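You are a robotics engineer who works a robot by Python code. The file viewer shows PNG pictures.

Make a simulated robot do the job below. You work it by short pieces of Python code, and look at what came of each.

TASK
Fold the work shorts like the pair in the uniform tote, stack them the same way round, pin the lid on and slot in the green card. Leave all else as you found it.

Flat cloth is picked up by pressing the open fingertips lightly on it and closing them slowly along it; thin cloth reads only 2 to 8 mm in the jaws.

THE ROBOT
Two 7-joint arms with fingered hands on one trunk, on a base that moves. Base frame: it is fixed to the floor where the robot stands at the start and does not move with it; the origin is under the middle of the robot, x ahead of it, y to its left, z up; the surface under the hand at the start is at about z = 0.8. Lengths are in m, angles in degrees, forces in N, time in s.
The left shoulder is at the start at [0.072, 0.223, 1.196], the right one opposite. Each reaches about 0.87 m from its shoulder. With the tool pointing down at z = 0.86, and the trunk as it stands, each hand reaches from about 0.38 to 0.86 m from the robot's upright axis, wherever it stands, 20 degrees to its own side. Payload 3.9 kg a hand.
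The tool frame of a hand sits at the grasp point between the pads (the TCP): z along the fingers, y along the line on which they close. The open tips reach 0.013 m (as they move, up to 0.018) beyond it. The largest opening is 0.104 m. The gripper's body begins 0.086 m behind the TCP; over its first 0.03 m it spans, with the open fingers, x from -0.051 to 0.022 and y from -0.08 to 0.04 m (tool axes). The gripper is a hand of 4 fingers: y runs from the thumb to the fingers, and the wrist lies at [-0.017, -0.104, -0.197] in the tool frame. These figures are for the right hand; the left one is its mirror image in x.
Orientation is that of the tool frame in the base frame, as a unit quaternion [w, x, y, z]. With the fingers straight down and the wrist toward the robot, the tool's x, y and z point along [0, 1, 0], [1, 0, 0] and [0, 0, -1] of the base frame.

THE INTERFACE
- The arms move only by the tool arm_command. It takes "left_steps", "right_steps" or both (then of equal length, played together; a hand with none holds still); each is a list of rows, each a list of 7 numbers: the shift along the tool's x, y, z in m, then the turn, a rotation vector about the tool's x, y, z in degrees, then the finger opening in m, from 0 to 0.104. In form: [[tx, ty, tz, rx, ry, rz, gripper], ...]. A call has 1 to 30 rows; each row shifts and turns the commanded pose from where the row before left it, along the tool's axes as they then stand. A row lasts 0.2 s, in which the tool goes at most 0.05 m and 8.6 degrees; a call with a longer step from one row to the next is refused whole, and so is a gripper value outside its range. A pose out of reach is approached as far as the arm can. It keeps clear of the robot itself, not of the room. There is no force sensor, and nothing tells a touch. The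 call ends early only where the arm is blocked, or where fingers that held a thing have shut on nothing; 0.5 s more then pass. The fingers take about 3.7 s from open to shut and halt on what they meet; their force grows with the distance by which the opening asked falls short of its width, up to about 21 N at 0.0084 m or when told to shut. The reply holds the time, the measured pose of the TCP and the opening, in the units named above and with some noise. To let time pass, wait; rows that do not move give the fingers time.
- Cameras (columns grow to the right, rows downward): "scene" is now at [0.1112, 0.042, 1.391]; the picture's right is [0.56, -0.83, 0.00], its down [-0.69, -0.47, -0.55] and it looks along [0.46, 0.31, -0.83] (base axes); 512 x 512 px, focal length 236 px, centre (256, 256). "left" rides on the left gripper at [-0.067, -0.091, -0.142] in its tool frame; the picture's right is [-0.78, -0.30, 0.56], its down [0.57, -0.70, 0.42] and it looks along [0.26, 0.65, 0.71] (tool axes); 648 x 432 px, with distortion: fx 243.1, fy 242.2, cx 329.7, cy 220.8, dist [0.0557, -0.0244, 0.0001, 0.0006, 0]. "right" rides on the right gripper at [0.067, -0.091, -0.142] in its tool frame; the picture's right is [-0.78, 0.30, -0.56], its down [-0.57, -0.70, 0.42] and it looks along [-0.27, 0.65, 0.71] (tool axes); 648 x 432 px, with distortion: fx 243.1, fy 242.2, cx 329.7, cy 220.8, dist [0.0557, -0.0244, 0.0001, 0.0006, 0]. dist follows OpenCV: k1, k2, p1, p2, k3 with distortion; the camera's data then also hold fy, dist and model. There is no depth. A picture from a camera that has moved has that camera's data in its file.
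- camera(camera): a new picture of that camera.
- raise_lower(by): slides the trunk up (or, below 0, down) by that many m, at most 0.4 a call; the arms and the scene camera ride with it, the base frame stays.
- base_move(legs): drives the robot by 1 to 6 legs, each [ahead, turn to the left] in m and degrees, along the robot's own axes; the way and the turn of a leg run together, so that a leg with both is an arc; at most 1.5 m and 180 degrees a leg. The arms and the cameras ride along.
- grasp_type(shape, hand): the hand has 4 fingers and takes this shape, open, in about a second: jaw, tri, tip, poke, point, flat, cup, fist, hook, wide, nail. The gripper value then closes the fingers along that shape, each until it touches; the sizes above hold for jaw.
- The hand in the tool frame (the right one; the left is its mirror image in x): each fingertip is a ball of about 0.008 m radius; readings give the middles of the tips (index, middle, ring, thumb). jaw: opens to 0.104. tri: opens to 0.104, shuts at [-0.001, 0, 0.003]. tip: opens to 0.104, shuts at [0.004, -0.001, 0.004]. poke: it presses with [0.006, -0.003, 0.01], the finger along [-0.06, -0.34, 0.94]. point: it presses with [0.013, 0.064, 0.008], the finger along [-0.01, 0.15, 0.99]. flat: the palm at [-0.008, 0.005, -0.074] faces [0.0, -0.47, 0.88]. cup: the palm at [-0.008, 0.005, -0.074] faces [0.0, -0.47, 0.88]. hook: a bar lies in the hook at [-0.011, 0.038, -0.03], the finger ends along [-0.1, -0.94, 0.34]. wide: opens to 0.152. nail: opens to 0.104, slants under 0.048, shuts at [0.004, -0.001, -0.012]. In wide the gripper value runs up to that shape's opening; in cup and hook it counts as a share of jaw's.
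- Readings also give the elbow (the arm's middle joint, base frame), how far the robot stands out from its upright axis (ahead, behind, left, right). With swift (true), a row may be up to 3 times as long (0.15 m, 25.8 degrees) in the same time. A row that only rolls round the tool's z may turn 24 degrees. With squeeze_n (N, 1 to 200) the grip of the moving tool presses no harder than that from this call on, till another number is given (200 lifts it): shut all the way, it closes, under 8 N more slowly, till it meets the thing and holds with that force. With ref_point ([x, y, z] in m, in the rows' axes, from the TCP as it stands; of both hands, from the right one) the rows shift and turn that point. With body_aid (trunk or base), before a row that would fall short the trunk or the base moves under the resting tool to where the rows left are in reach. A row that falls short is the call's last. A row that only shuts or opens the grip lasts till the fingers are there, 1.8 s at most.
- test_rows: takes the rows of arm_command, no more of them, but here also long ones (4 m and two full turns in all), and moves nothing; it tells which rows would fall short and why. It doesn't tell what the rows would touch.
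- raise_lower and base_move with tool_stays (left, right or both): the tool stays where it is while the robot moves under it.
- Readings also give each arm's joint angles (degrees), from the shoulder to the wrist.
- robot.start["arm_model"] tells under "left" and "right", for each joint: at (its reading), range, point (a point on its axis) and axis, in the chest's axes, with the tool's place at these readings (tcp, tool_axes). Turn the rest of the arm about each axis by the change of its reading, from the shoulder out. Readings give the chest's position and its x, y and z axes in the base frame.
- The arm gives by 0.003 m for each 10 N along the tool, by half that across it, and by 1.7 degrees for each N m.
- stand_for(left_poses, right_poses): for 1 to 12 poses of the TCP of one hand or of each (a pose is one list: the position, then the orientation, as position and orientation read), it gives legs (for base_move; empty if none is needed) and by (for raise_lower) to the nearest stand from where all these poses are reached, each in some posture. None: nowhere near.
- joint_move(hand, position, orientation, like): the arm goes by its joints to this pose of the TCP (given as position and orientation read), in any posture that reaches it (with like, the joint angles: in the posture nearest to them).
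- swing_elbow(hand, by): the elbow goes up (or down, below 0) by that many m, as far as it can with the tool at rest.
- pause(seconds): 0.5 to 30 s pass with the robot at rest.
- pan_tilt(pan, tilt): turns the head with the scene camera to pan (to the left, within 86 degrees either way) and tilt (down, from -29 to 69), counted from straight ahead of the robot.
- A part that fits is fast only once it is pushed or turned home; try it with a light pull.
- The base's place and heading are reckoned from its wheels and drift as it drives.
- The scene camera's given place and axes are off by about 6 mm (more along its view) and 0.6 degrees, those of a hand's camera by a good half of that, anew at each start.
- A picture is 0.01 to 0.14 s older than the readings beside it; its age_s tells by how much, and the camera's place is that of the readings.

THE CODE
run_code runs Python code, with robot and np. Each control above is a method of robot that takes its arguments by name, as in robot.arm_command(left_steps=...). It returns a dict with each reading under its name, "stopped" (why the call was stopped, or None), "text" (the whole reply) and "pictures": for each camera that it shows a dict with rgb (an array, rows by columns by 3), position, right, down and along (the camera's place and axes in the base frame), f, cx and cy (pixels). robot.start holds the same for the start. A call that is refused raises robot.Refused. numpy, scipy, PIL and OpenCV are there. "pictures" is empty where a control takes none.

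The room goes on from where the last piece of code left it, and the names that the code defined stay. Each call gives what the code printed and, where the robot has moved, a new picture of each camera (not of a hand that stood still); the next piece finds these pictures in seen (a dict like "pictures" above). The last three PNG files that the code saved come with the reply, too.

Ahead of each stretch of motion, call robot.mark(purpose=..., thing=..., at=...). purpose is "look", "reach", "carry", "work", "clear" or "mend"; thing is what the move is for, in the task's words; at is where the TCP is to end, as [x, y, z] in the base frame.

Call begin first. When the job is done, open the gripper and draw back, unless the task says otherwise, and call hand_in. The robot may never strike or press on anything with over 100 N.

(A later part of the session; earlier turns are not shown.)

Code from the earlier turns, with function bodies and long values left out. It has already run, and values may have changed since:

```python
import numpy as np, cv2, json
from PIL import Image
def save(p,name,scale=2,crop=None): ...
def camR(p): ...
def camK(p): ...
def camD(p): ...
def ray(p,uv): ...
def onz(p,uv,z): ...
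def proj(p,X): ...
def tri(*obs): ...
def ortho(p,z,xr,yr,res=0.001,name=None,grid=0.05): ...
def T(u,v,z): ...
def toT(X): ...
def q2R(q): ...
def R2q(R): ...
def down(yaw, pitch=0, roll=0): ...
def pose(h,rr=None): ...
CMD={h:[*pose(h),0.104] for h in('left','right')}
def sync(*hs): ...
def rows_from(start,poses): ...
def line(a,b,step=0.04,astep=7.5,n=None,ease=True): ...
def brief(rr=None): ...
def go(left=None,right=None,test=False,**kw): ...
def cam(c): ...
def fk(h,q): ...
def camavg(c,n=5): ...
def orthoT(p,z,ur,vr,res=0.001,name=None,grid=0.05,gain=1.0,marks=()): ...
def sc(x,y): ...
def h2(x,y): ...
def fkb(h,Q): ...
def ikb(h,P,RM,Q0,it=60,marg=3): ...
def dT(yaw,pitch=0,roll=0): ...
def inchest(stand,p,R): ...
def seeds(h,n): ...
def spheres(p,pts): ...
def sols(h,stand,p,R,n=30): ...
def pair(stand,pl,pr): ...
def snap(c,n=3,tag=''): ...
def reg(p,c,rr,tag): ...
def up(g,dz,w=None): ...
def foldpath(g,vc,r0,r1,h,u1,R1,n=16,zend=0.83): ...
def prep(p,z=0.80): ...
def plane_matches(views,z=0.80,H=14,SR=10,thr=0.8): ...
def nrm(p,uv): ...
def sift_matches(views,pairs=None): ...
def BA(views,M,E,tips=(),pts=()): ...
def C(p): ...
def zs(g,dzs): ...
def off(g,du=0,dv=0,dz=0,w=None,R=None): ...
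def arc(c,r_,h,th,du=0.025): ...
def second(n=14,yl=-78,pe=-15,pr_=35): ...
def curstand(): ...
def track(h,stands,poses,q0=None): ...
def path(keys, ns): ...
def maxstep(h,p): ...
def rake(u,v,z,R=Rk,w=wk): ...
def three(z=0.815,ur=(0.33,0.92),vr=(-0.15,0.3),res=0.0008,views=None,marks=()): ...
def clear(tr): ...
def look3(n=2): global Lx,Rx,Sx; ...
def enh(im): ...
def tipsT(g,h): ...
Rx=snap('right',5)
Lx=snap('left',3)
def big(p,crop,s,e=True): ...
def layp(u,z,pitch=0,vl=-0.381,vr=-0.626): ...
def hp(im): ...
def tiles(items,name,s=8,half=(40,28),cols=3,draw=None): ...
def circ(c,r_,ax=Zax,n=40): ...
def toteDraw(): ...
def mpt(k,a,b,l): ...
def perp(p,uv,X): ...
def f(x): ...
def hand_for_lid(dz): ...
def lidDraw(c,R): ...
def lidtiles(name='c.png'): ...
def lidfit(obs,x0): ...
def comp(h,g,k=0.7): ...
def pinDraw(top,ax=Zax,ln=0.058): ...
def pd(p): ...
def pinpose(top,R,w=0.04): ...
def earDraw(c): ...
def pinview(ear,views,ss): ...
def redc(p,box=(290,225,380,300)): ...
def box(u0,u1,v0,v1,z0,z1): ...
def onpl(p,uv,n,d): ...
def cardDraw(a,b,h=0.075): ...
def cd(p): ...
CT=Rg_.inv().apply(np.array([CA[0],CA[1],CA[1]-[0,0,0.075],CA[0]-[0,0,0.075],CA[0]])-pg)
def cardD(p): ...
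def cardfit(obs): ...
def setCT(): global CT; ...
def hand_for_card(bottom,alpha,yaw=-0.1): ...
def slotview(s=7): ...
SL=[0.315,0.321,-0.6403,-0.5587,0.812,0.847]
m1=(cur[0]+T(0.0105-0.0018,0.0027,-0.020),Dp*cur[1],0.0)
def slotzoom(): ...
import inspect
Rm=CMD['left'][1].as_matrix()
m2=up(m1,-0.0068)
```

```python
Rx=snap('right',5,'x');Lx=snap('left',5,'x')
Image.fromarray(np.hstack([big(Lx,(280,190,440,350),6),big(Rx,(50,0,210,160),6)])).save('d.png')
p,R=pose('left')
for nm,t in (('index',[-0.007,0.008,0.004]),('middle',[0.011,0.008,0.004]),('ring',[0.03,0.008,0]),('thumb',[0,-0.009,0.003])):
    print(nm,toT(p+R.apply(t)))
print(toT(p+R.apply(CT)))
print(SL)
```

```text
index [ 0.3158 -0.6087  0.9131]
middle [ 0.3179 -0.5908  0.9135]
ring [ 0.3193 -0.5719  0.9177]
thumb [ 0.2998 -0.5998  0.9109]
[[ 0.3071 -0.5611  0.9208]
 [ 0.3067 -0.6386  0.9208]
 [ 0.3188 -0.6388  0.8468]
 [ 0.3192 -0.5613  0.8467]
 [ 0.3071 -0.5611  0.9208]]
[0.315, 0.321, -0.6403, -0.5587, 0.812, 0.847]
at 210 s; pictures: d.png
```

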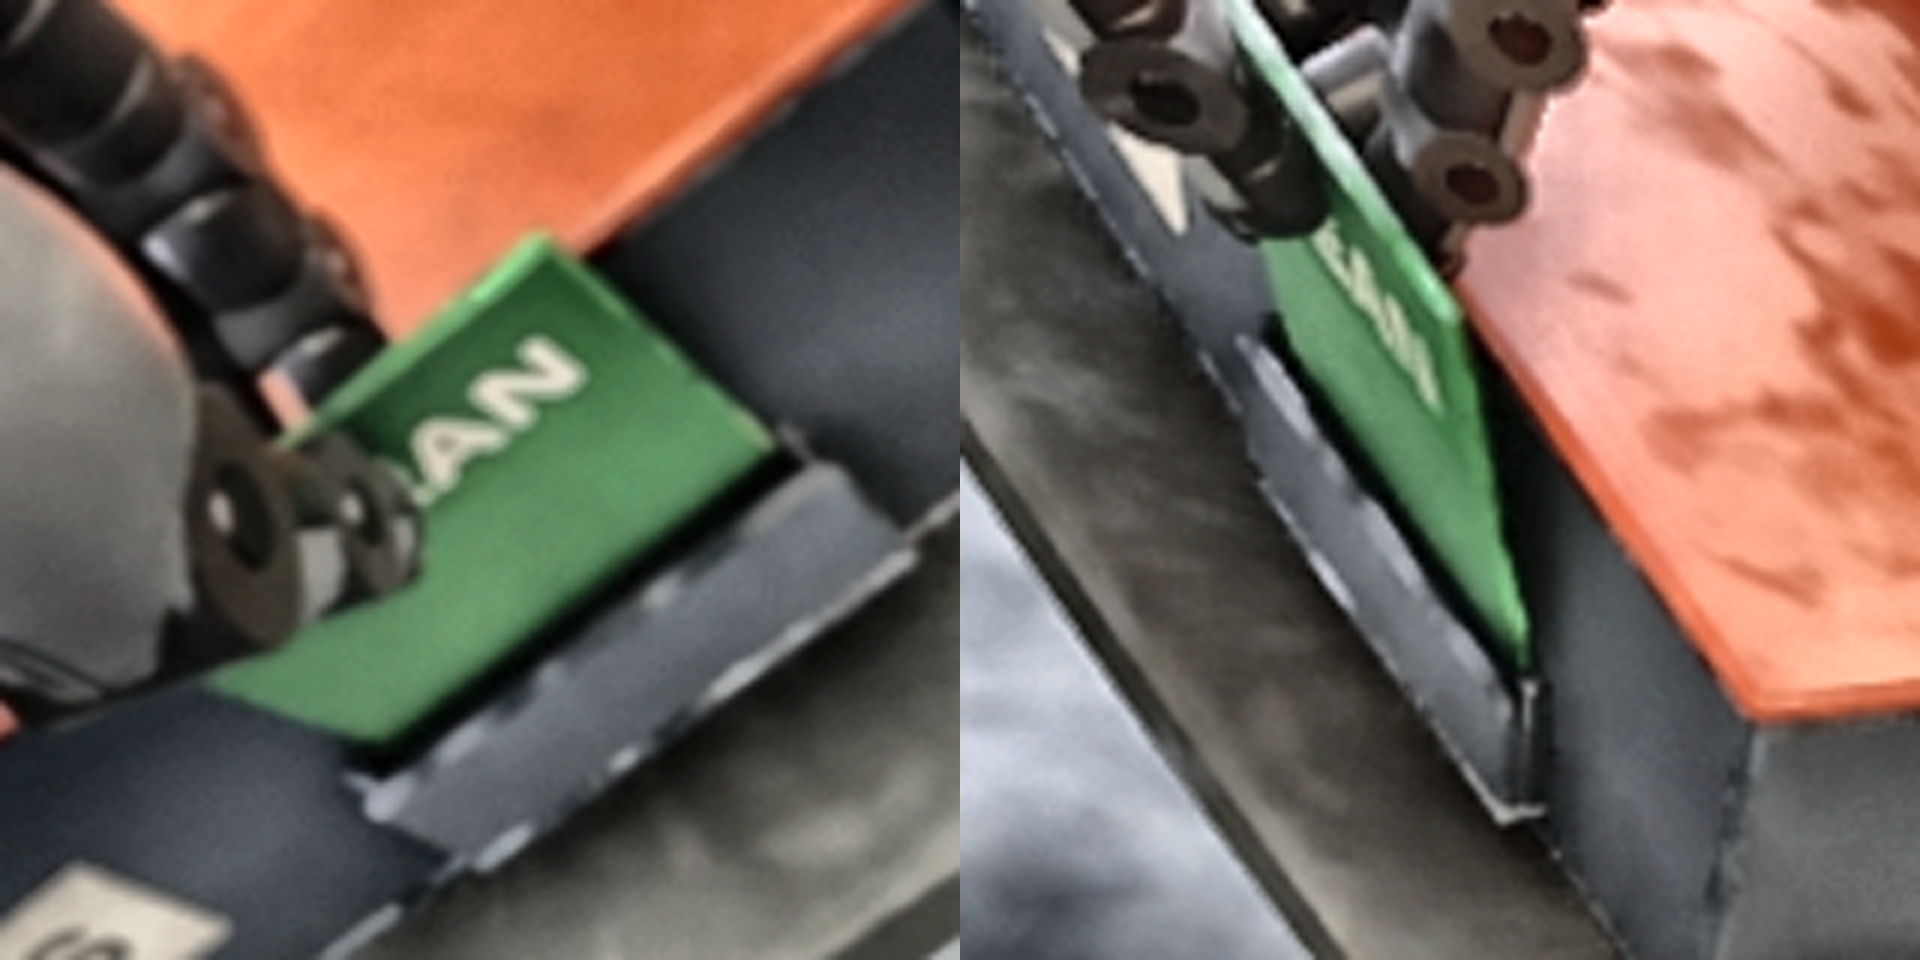

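```python
m3=off(m2,0,0.0007,-0.0005)
m4=off(m3,0.001,0,0.0005,w=0.014)
robot.mark(purpose='work',thing='green card',at=[float(x) for x in m4[0]])
go(left=[m3,off(m3,w=0.014),m4])
look3(); 
Image.fromarray(np.hstack([big(Lx,(290,200,450,360),6),big(Rx,(50,0,210,160),6)])).save('d.png')
```

```text
t 211.7 stopped None base [0.051, -0.5357, 27.6] chest [0.052, -0.5377, 1.2296]
  left [ 0.515  -0.4335  0.9153] T [ 0.3078 -0.5987  0.9153] err [ 0.0001 -0.0002 -0.0017] aerr 0.3 g 0.0151 q [47.0, 19.4, -79.9, 110.9, 0.0, -89.1, 84.0] elb [0.1948, -0.1633, 1.0453]
  right [ 0.6223 -0.7104  0.9741] T [ 0.2999 -0.8955  0.9741] err [ 0.0011 -0.0001 -0.0009] aerr 0.0 g 0.0436 q [-17.7, 41.8, 26.7, 130.7, 61.4, -82.7, -10.9] elb [0.2617, -0.9049, 1.0315]
at 212 s; pictures: scene, left, d.png
```

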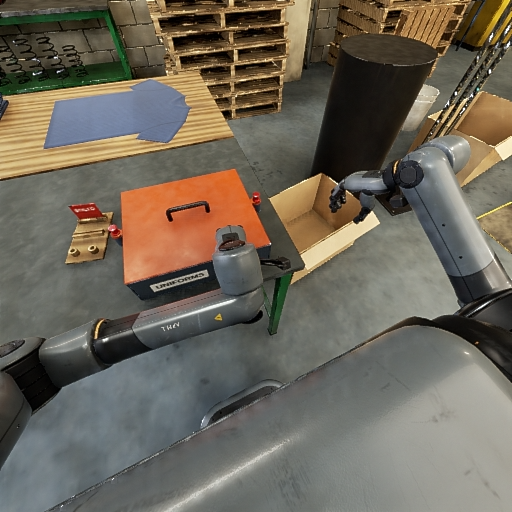

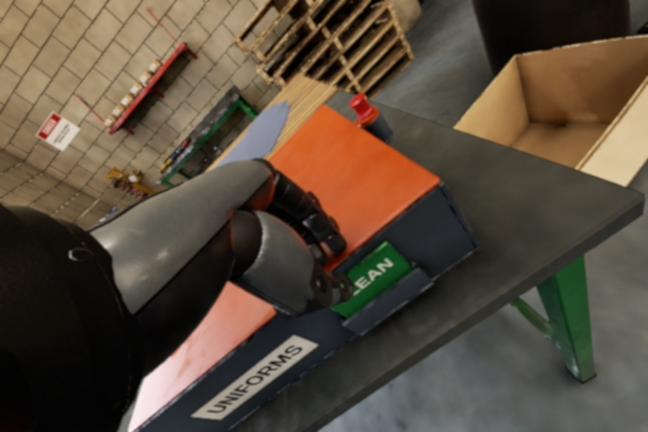

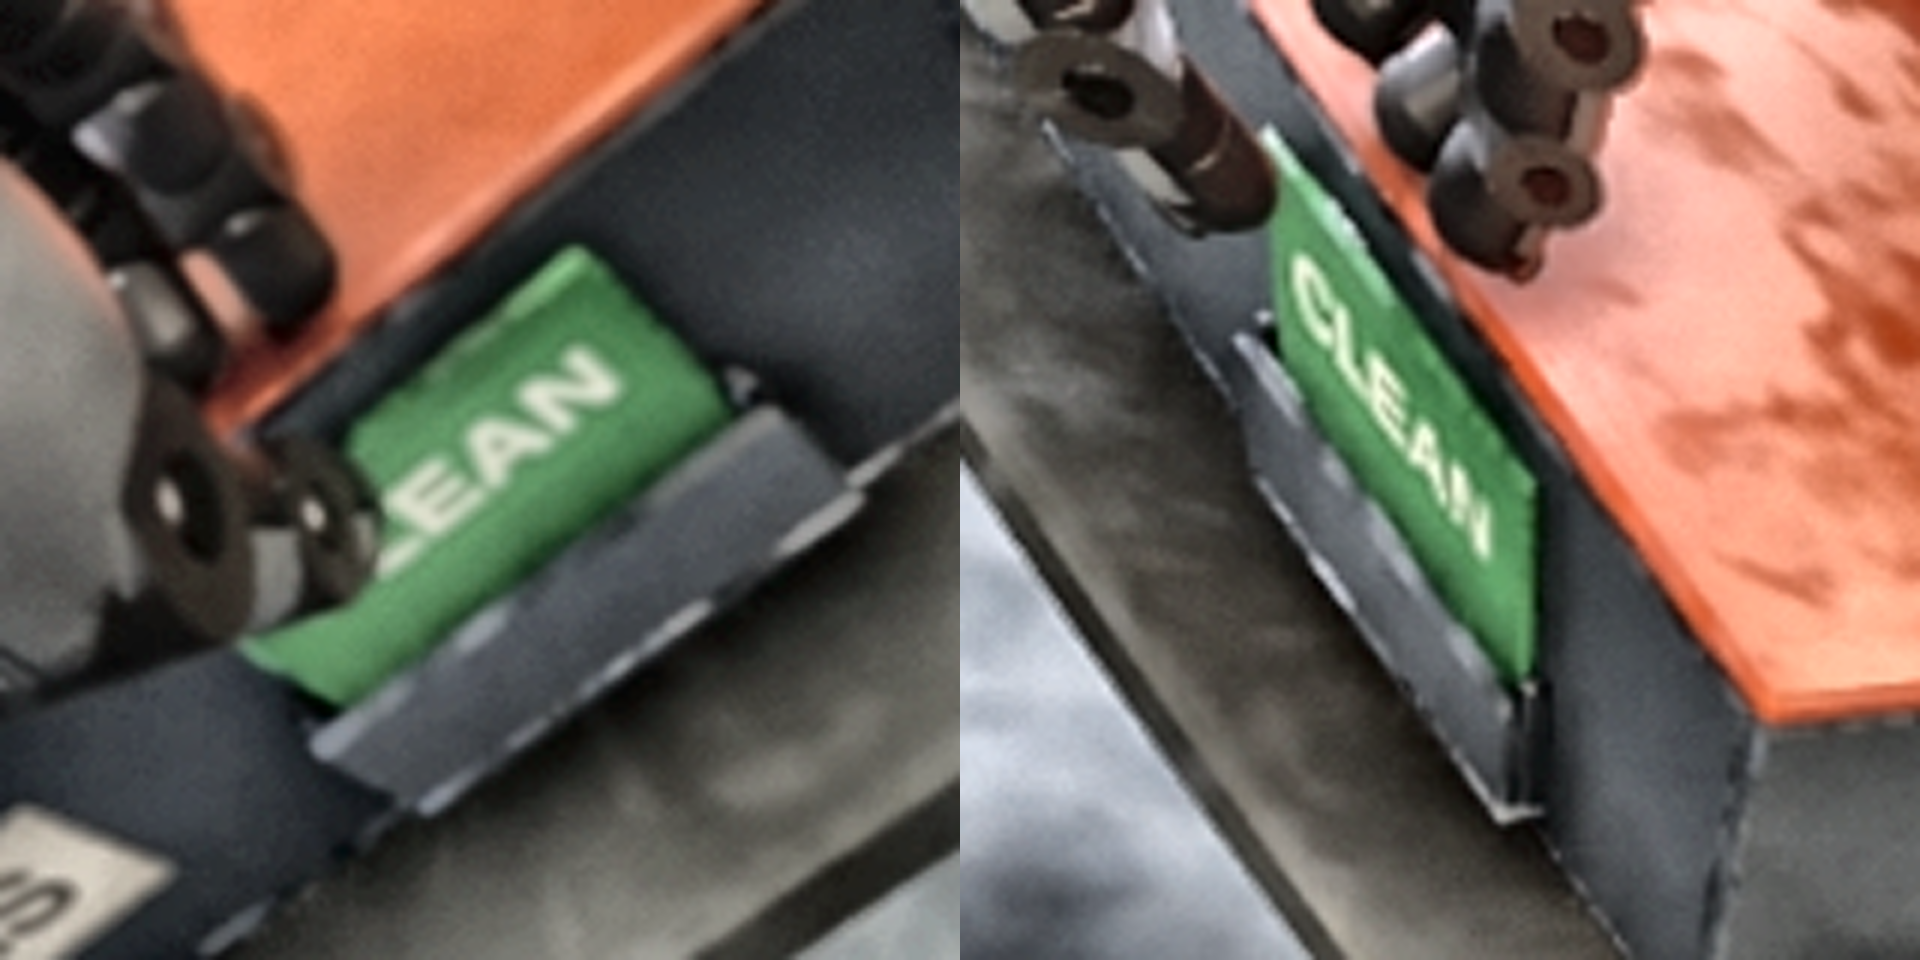

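```python
def pl(x,y): return (290+x/6-0.5,200+y/6-0.5)
def pr(x,y): return (50+(x-960)/6-0.5,0+y/6-0.5)
try:
    for nm,a,b in (('card top right',(580,245),(1533,480)),('pocket bottom right',(862,497),(1505,822)),('lip top right',(770,407),(1505,700)),('rail top right',(740,380),(1530,688)),('pocket bottom left',(420,813),(1258,483))):
        r=tri([(Lx,pl(*a)),(Rx,pr(*b))]); print(nm,r)
except Exception as e: print(e)
```

```text
setting an array element with a sequence. The requested array has an inhomogeneous shape after 3 dimensions. The detected shape was (1, 1, 2) + inhomogeneous part.
at 212 s; pictures: none, as the robot has not moved
```

```python
for nm,a,b in (('card top right',(580,245),(1533,480)),('pocket bottom right',(862,497),(1505,822)),('lip top right',(770,407),(1505,700)),('rail top right',(740,380),(1530,688)),('pocket bottom left',(420,813),(1258,483))):
    X,e=tri((C(Lx),pl(*a)),(C(Rx),pr(*b))); print(nm,toT(X),e)
```

```text
card top right [ 0.3182 -0.6402  0.8912] [0.0007, 0.0007]
pocket bottom right [ 0.3127 -0.6447  0.8116] [0.0002, 0.0002]
lip top right [ 0.3127 -0.644   0.8453] [0.0003, 0.0003]
rail top right [ 0.3174 -0.6433  0.8473] [0.0, 0.0]
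pocket bottom left [ 0.3158 -0.551   0.8054] [0.0008, 0.0008]
at 212 s; pictures: none, as the robot has not moved
```

```python
c0=tuple(CMD['left'])
c1=off(c0,-0.008,0.005,0.035,w=0.028)
c2=off(c0,-0.06,0.13,0.085,w=0.06)
pp=path([c0,c1,c2],[3,6])
t=go(left=pp,test=True)
print(maxstep('left',pp))
if 'every row is in reach' in t['text']:
    robot.mark(purpose='clear',thing='green card',at=[float(x) for x in c2[0]])
    go(left=pp)
    look3(4)
    save(Lx,'l.png',2); save(Rx,'r.png',2)
    Image.fromarray(big(Sx,(40,130,320,350),5)).save('d.png')
```

```text
every row is in reach
left fingertips at the last pose, as now bent (base frame): [[0.429, -0.34, 0.999], [0.424, -0.321, 1.0], [0.416, -0.303, 1.004], [0.396, -0.341, 0.994]]
(np.float64(0.035), np.float64(0.0))
t 214.1 stopped None base [0.051, -0.5357, 27.6] chest [0.0529, -0.5371, 1.2292]
  left [ 0.4104 -0.3358  0.9998] T [ 0.249  -0.4682  0.9998] err [ 0.001   0.0008 -0.0022] aerr 0.2 g 0.0588 q [33.0, 40.5, -66.7, 144.0, -0.3, -97.9, 71.9] elb [0.0908, -0.0945, 1.0454]
  right [ 0.6228 -0.7104  0.9736] T [ 0.3004 -0.8957  0.9736] err [ 0.0016 -0.0001 -0.0014] aerr 0.0 g 0.0436 q [-17.6, 41.9, 26.8, 130.8, 61.5, -82.8, -10.9] elb [0.258, -0.9081, 1.0265]
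at 214 s; pictures: scene, left, l.png, r.png, d.png
```

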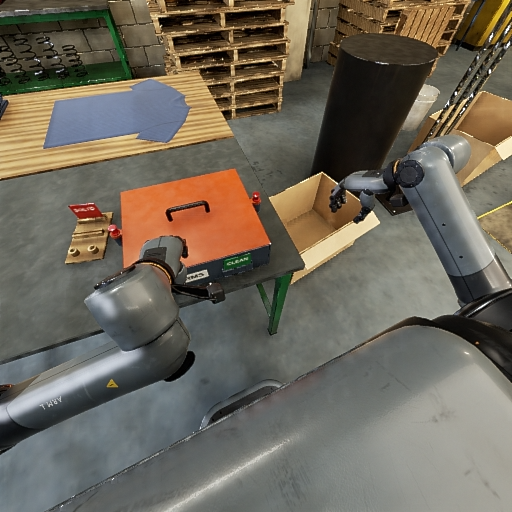

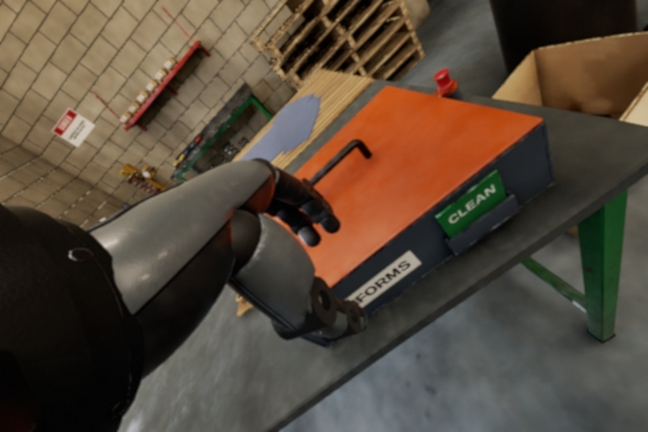

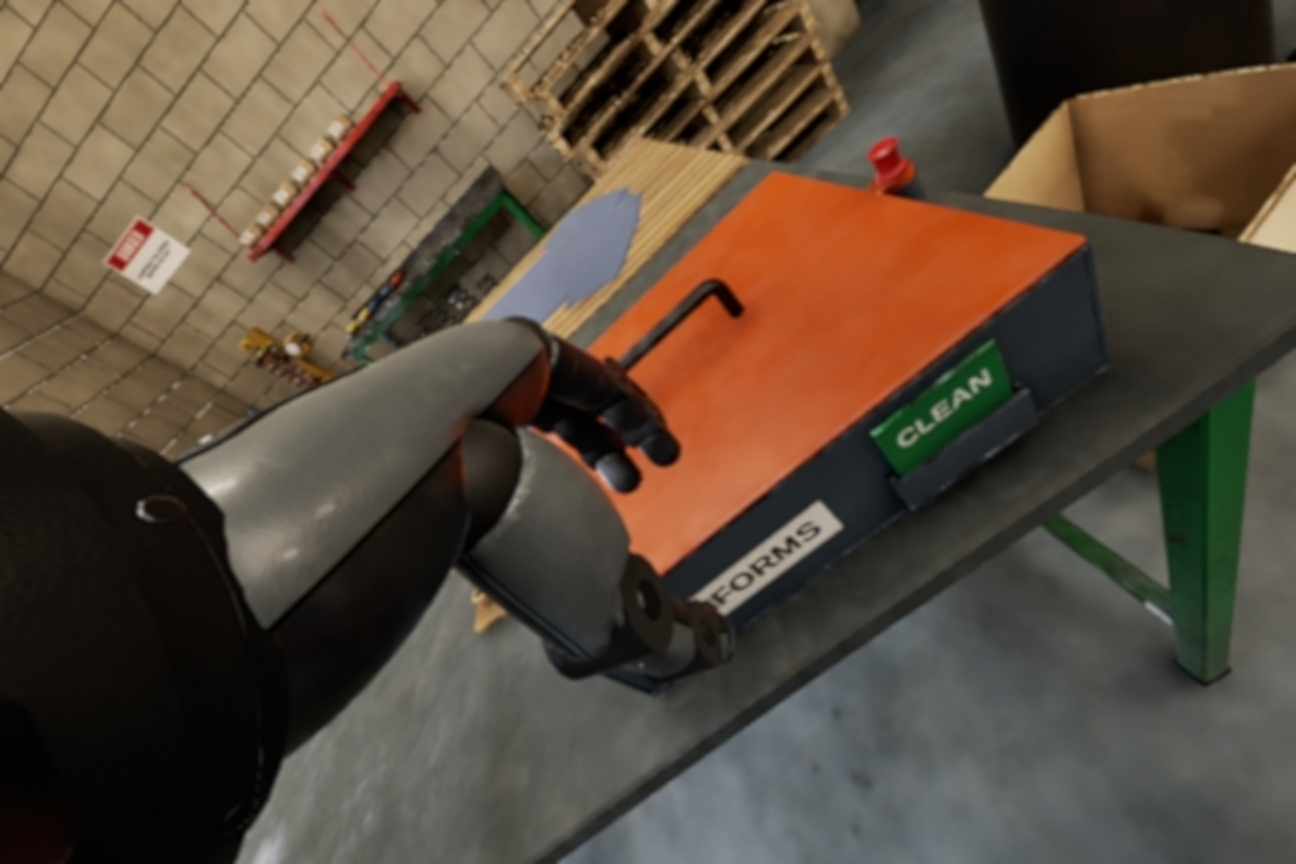

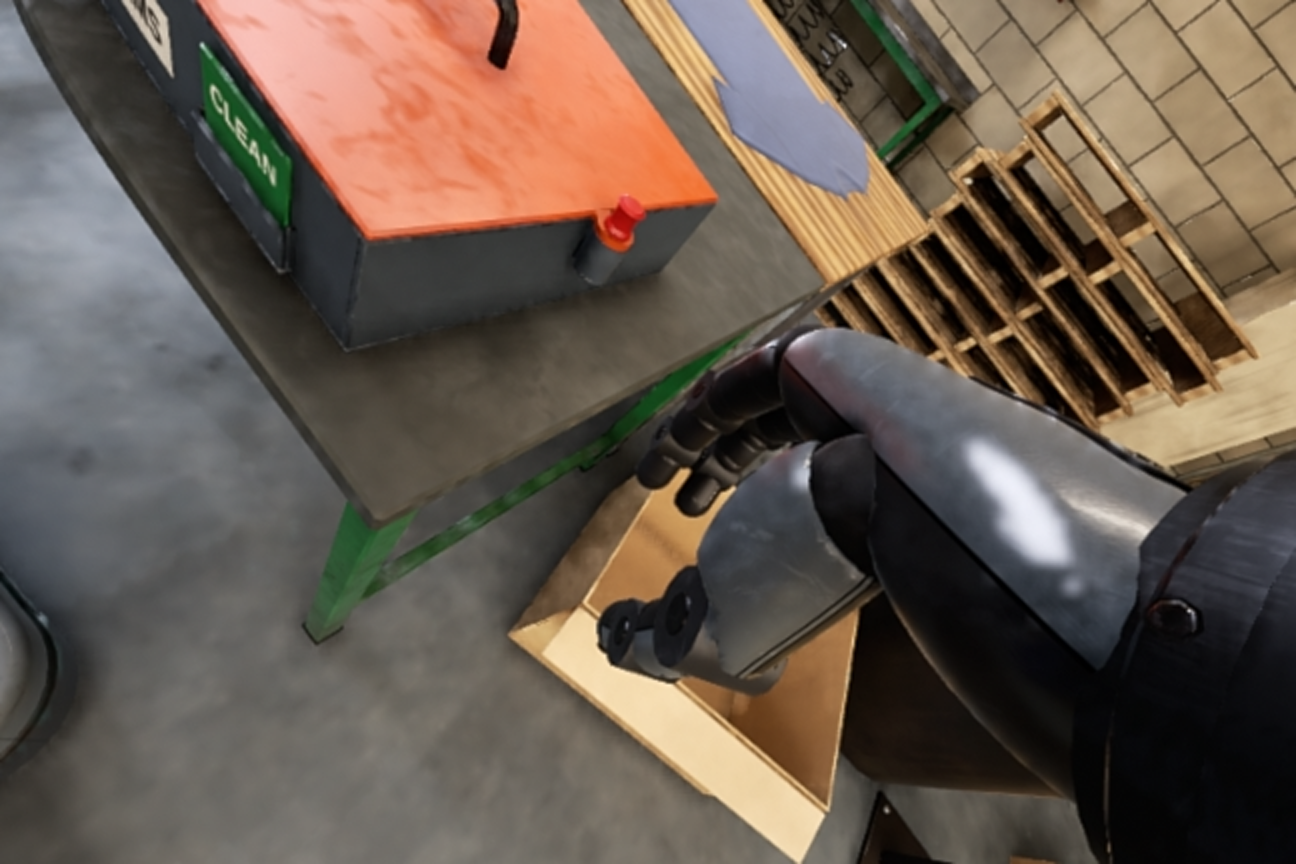

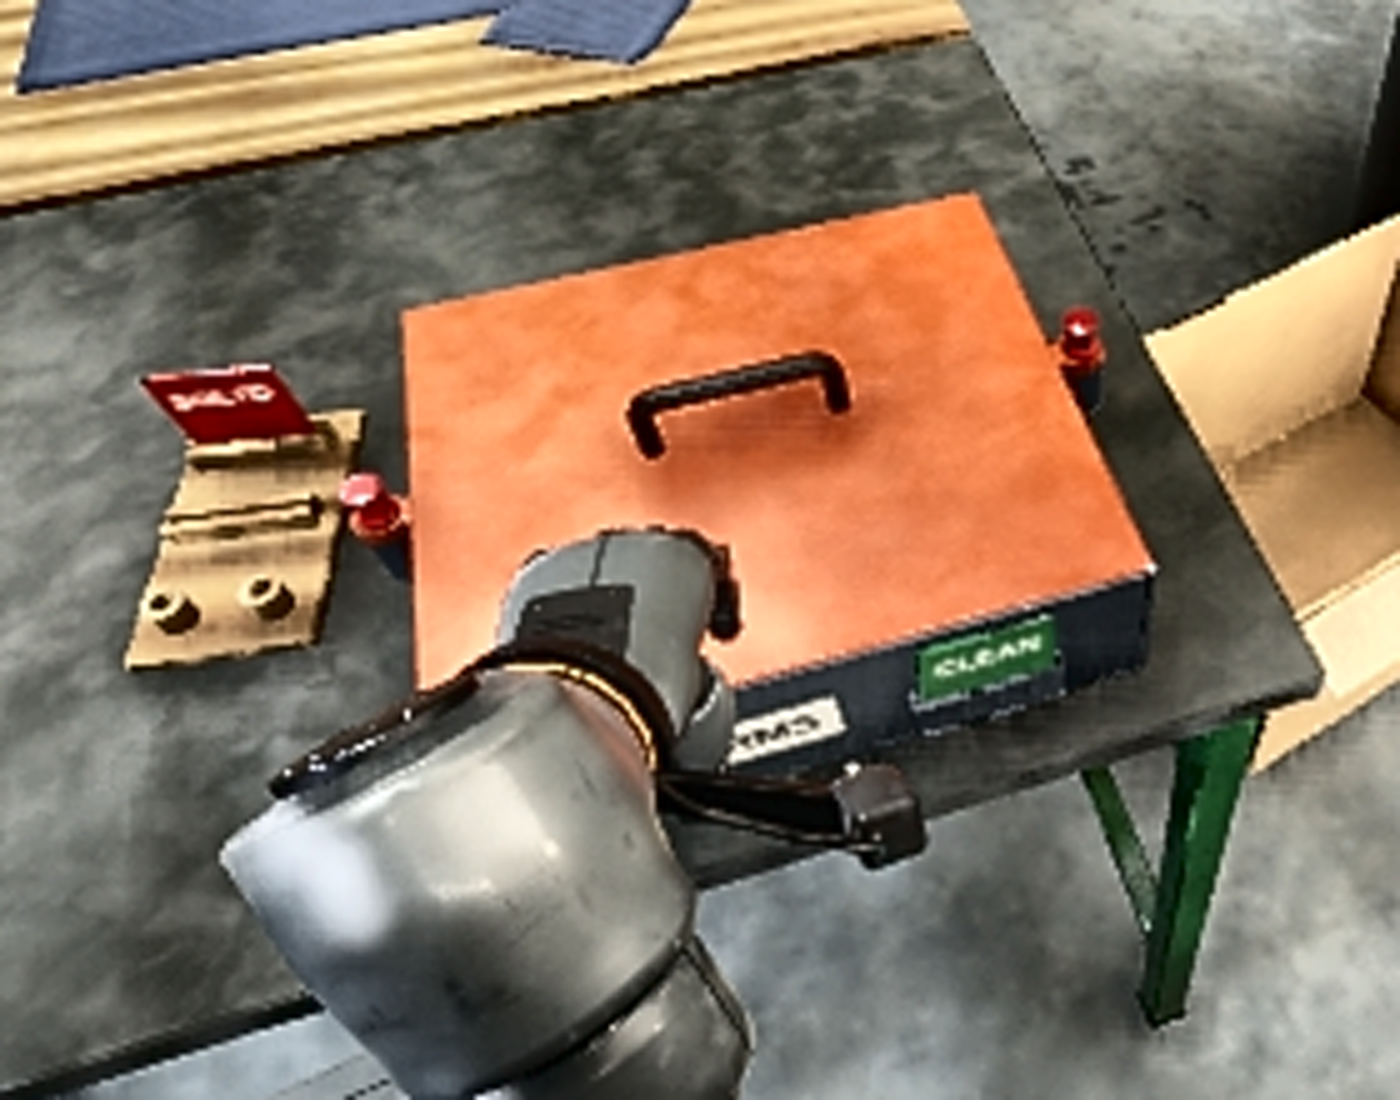

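Request:
hand_in()

```text
Handed in.
```

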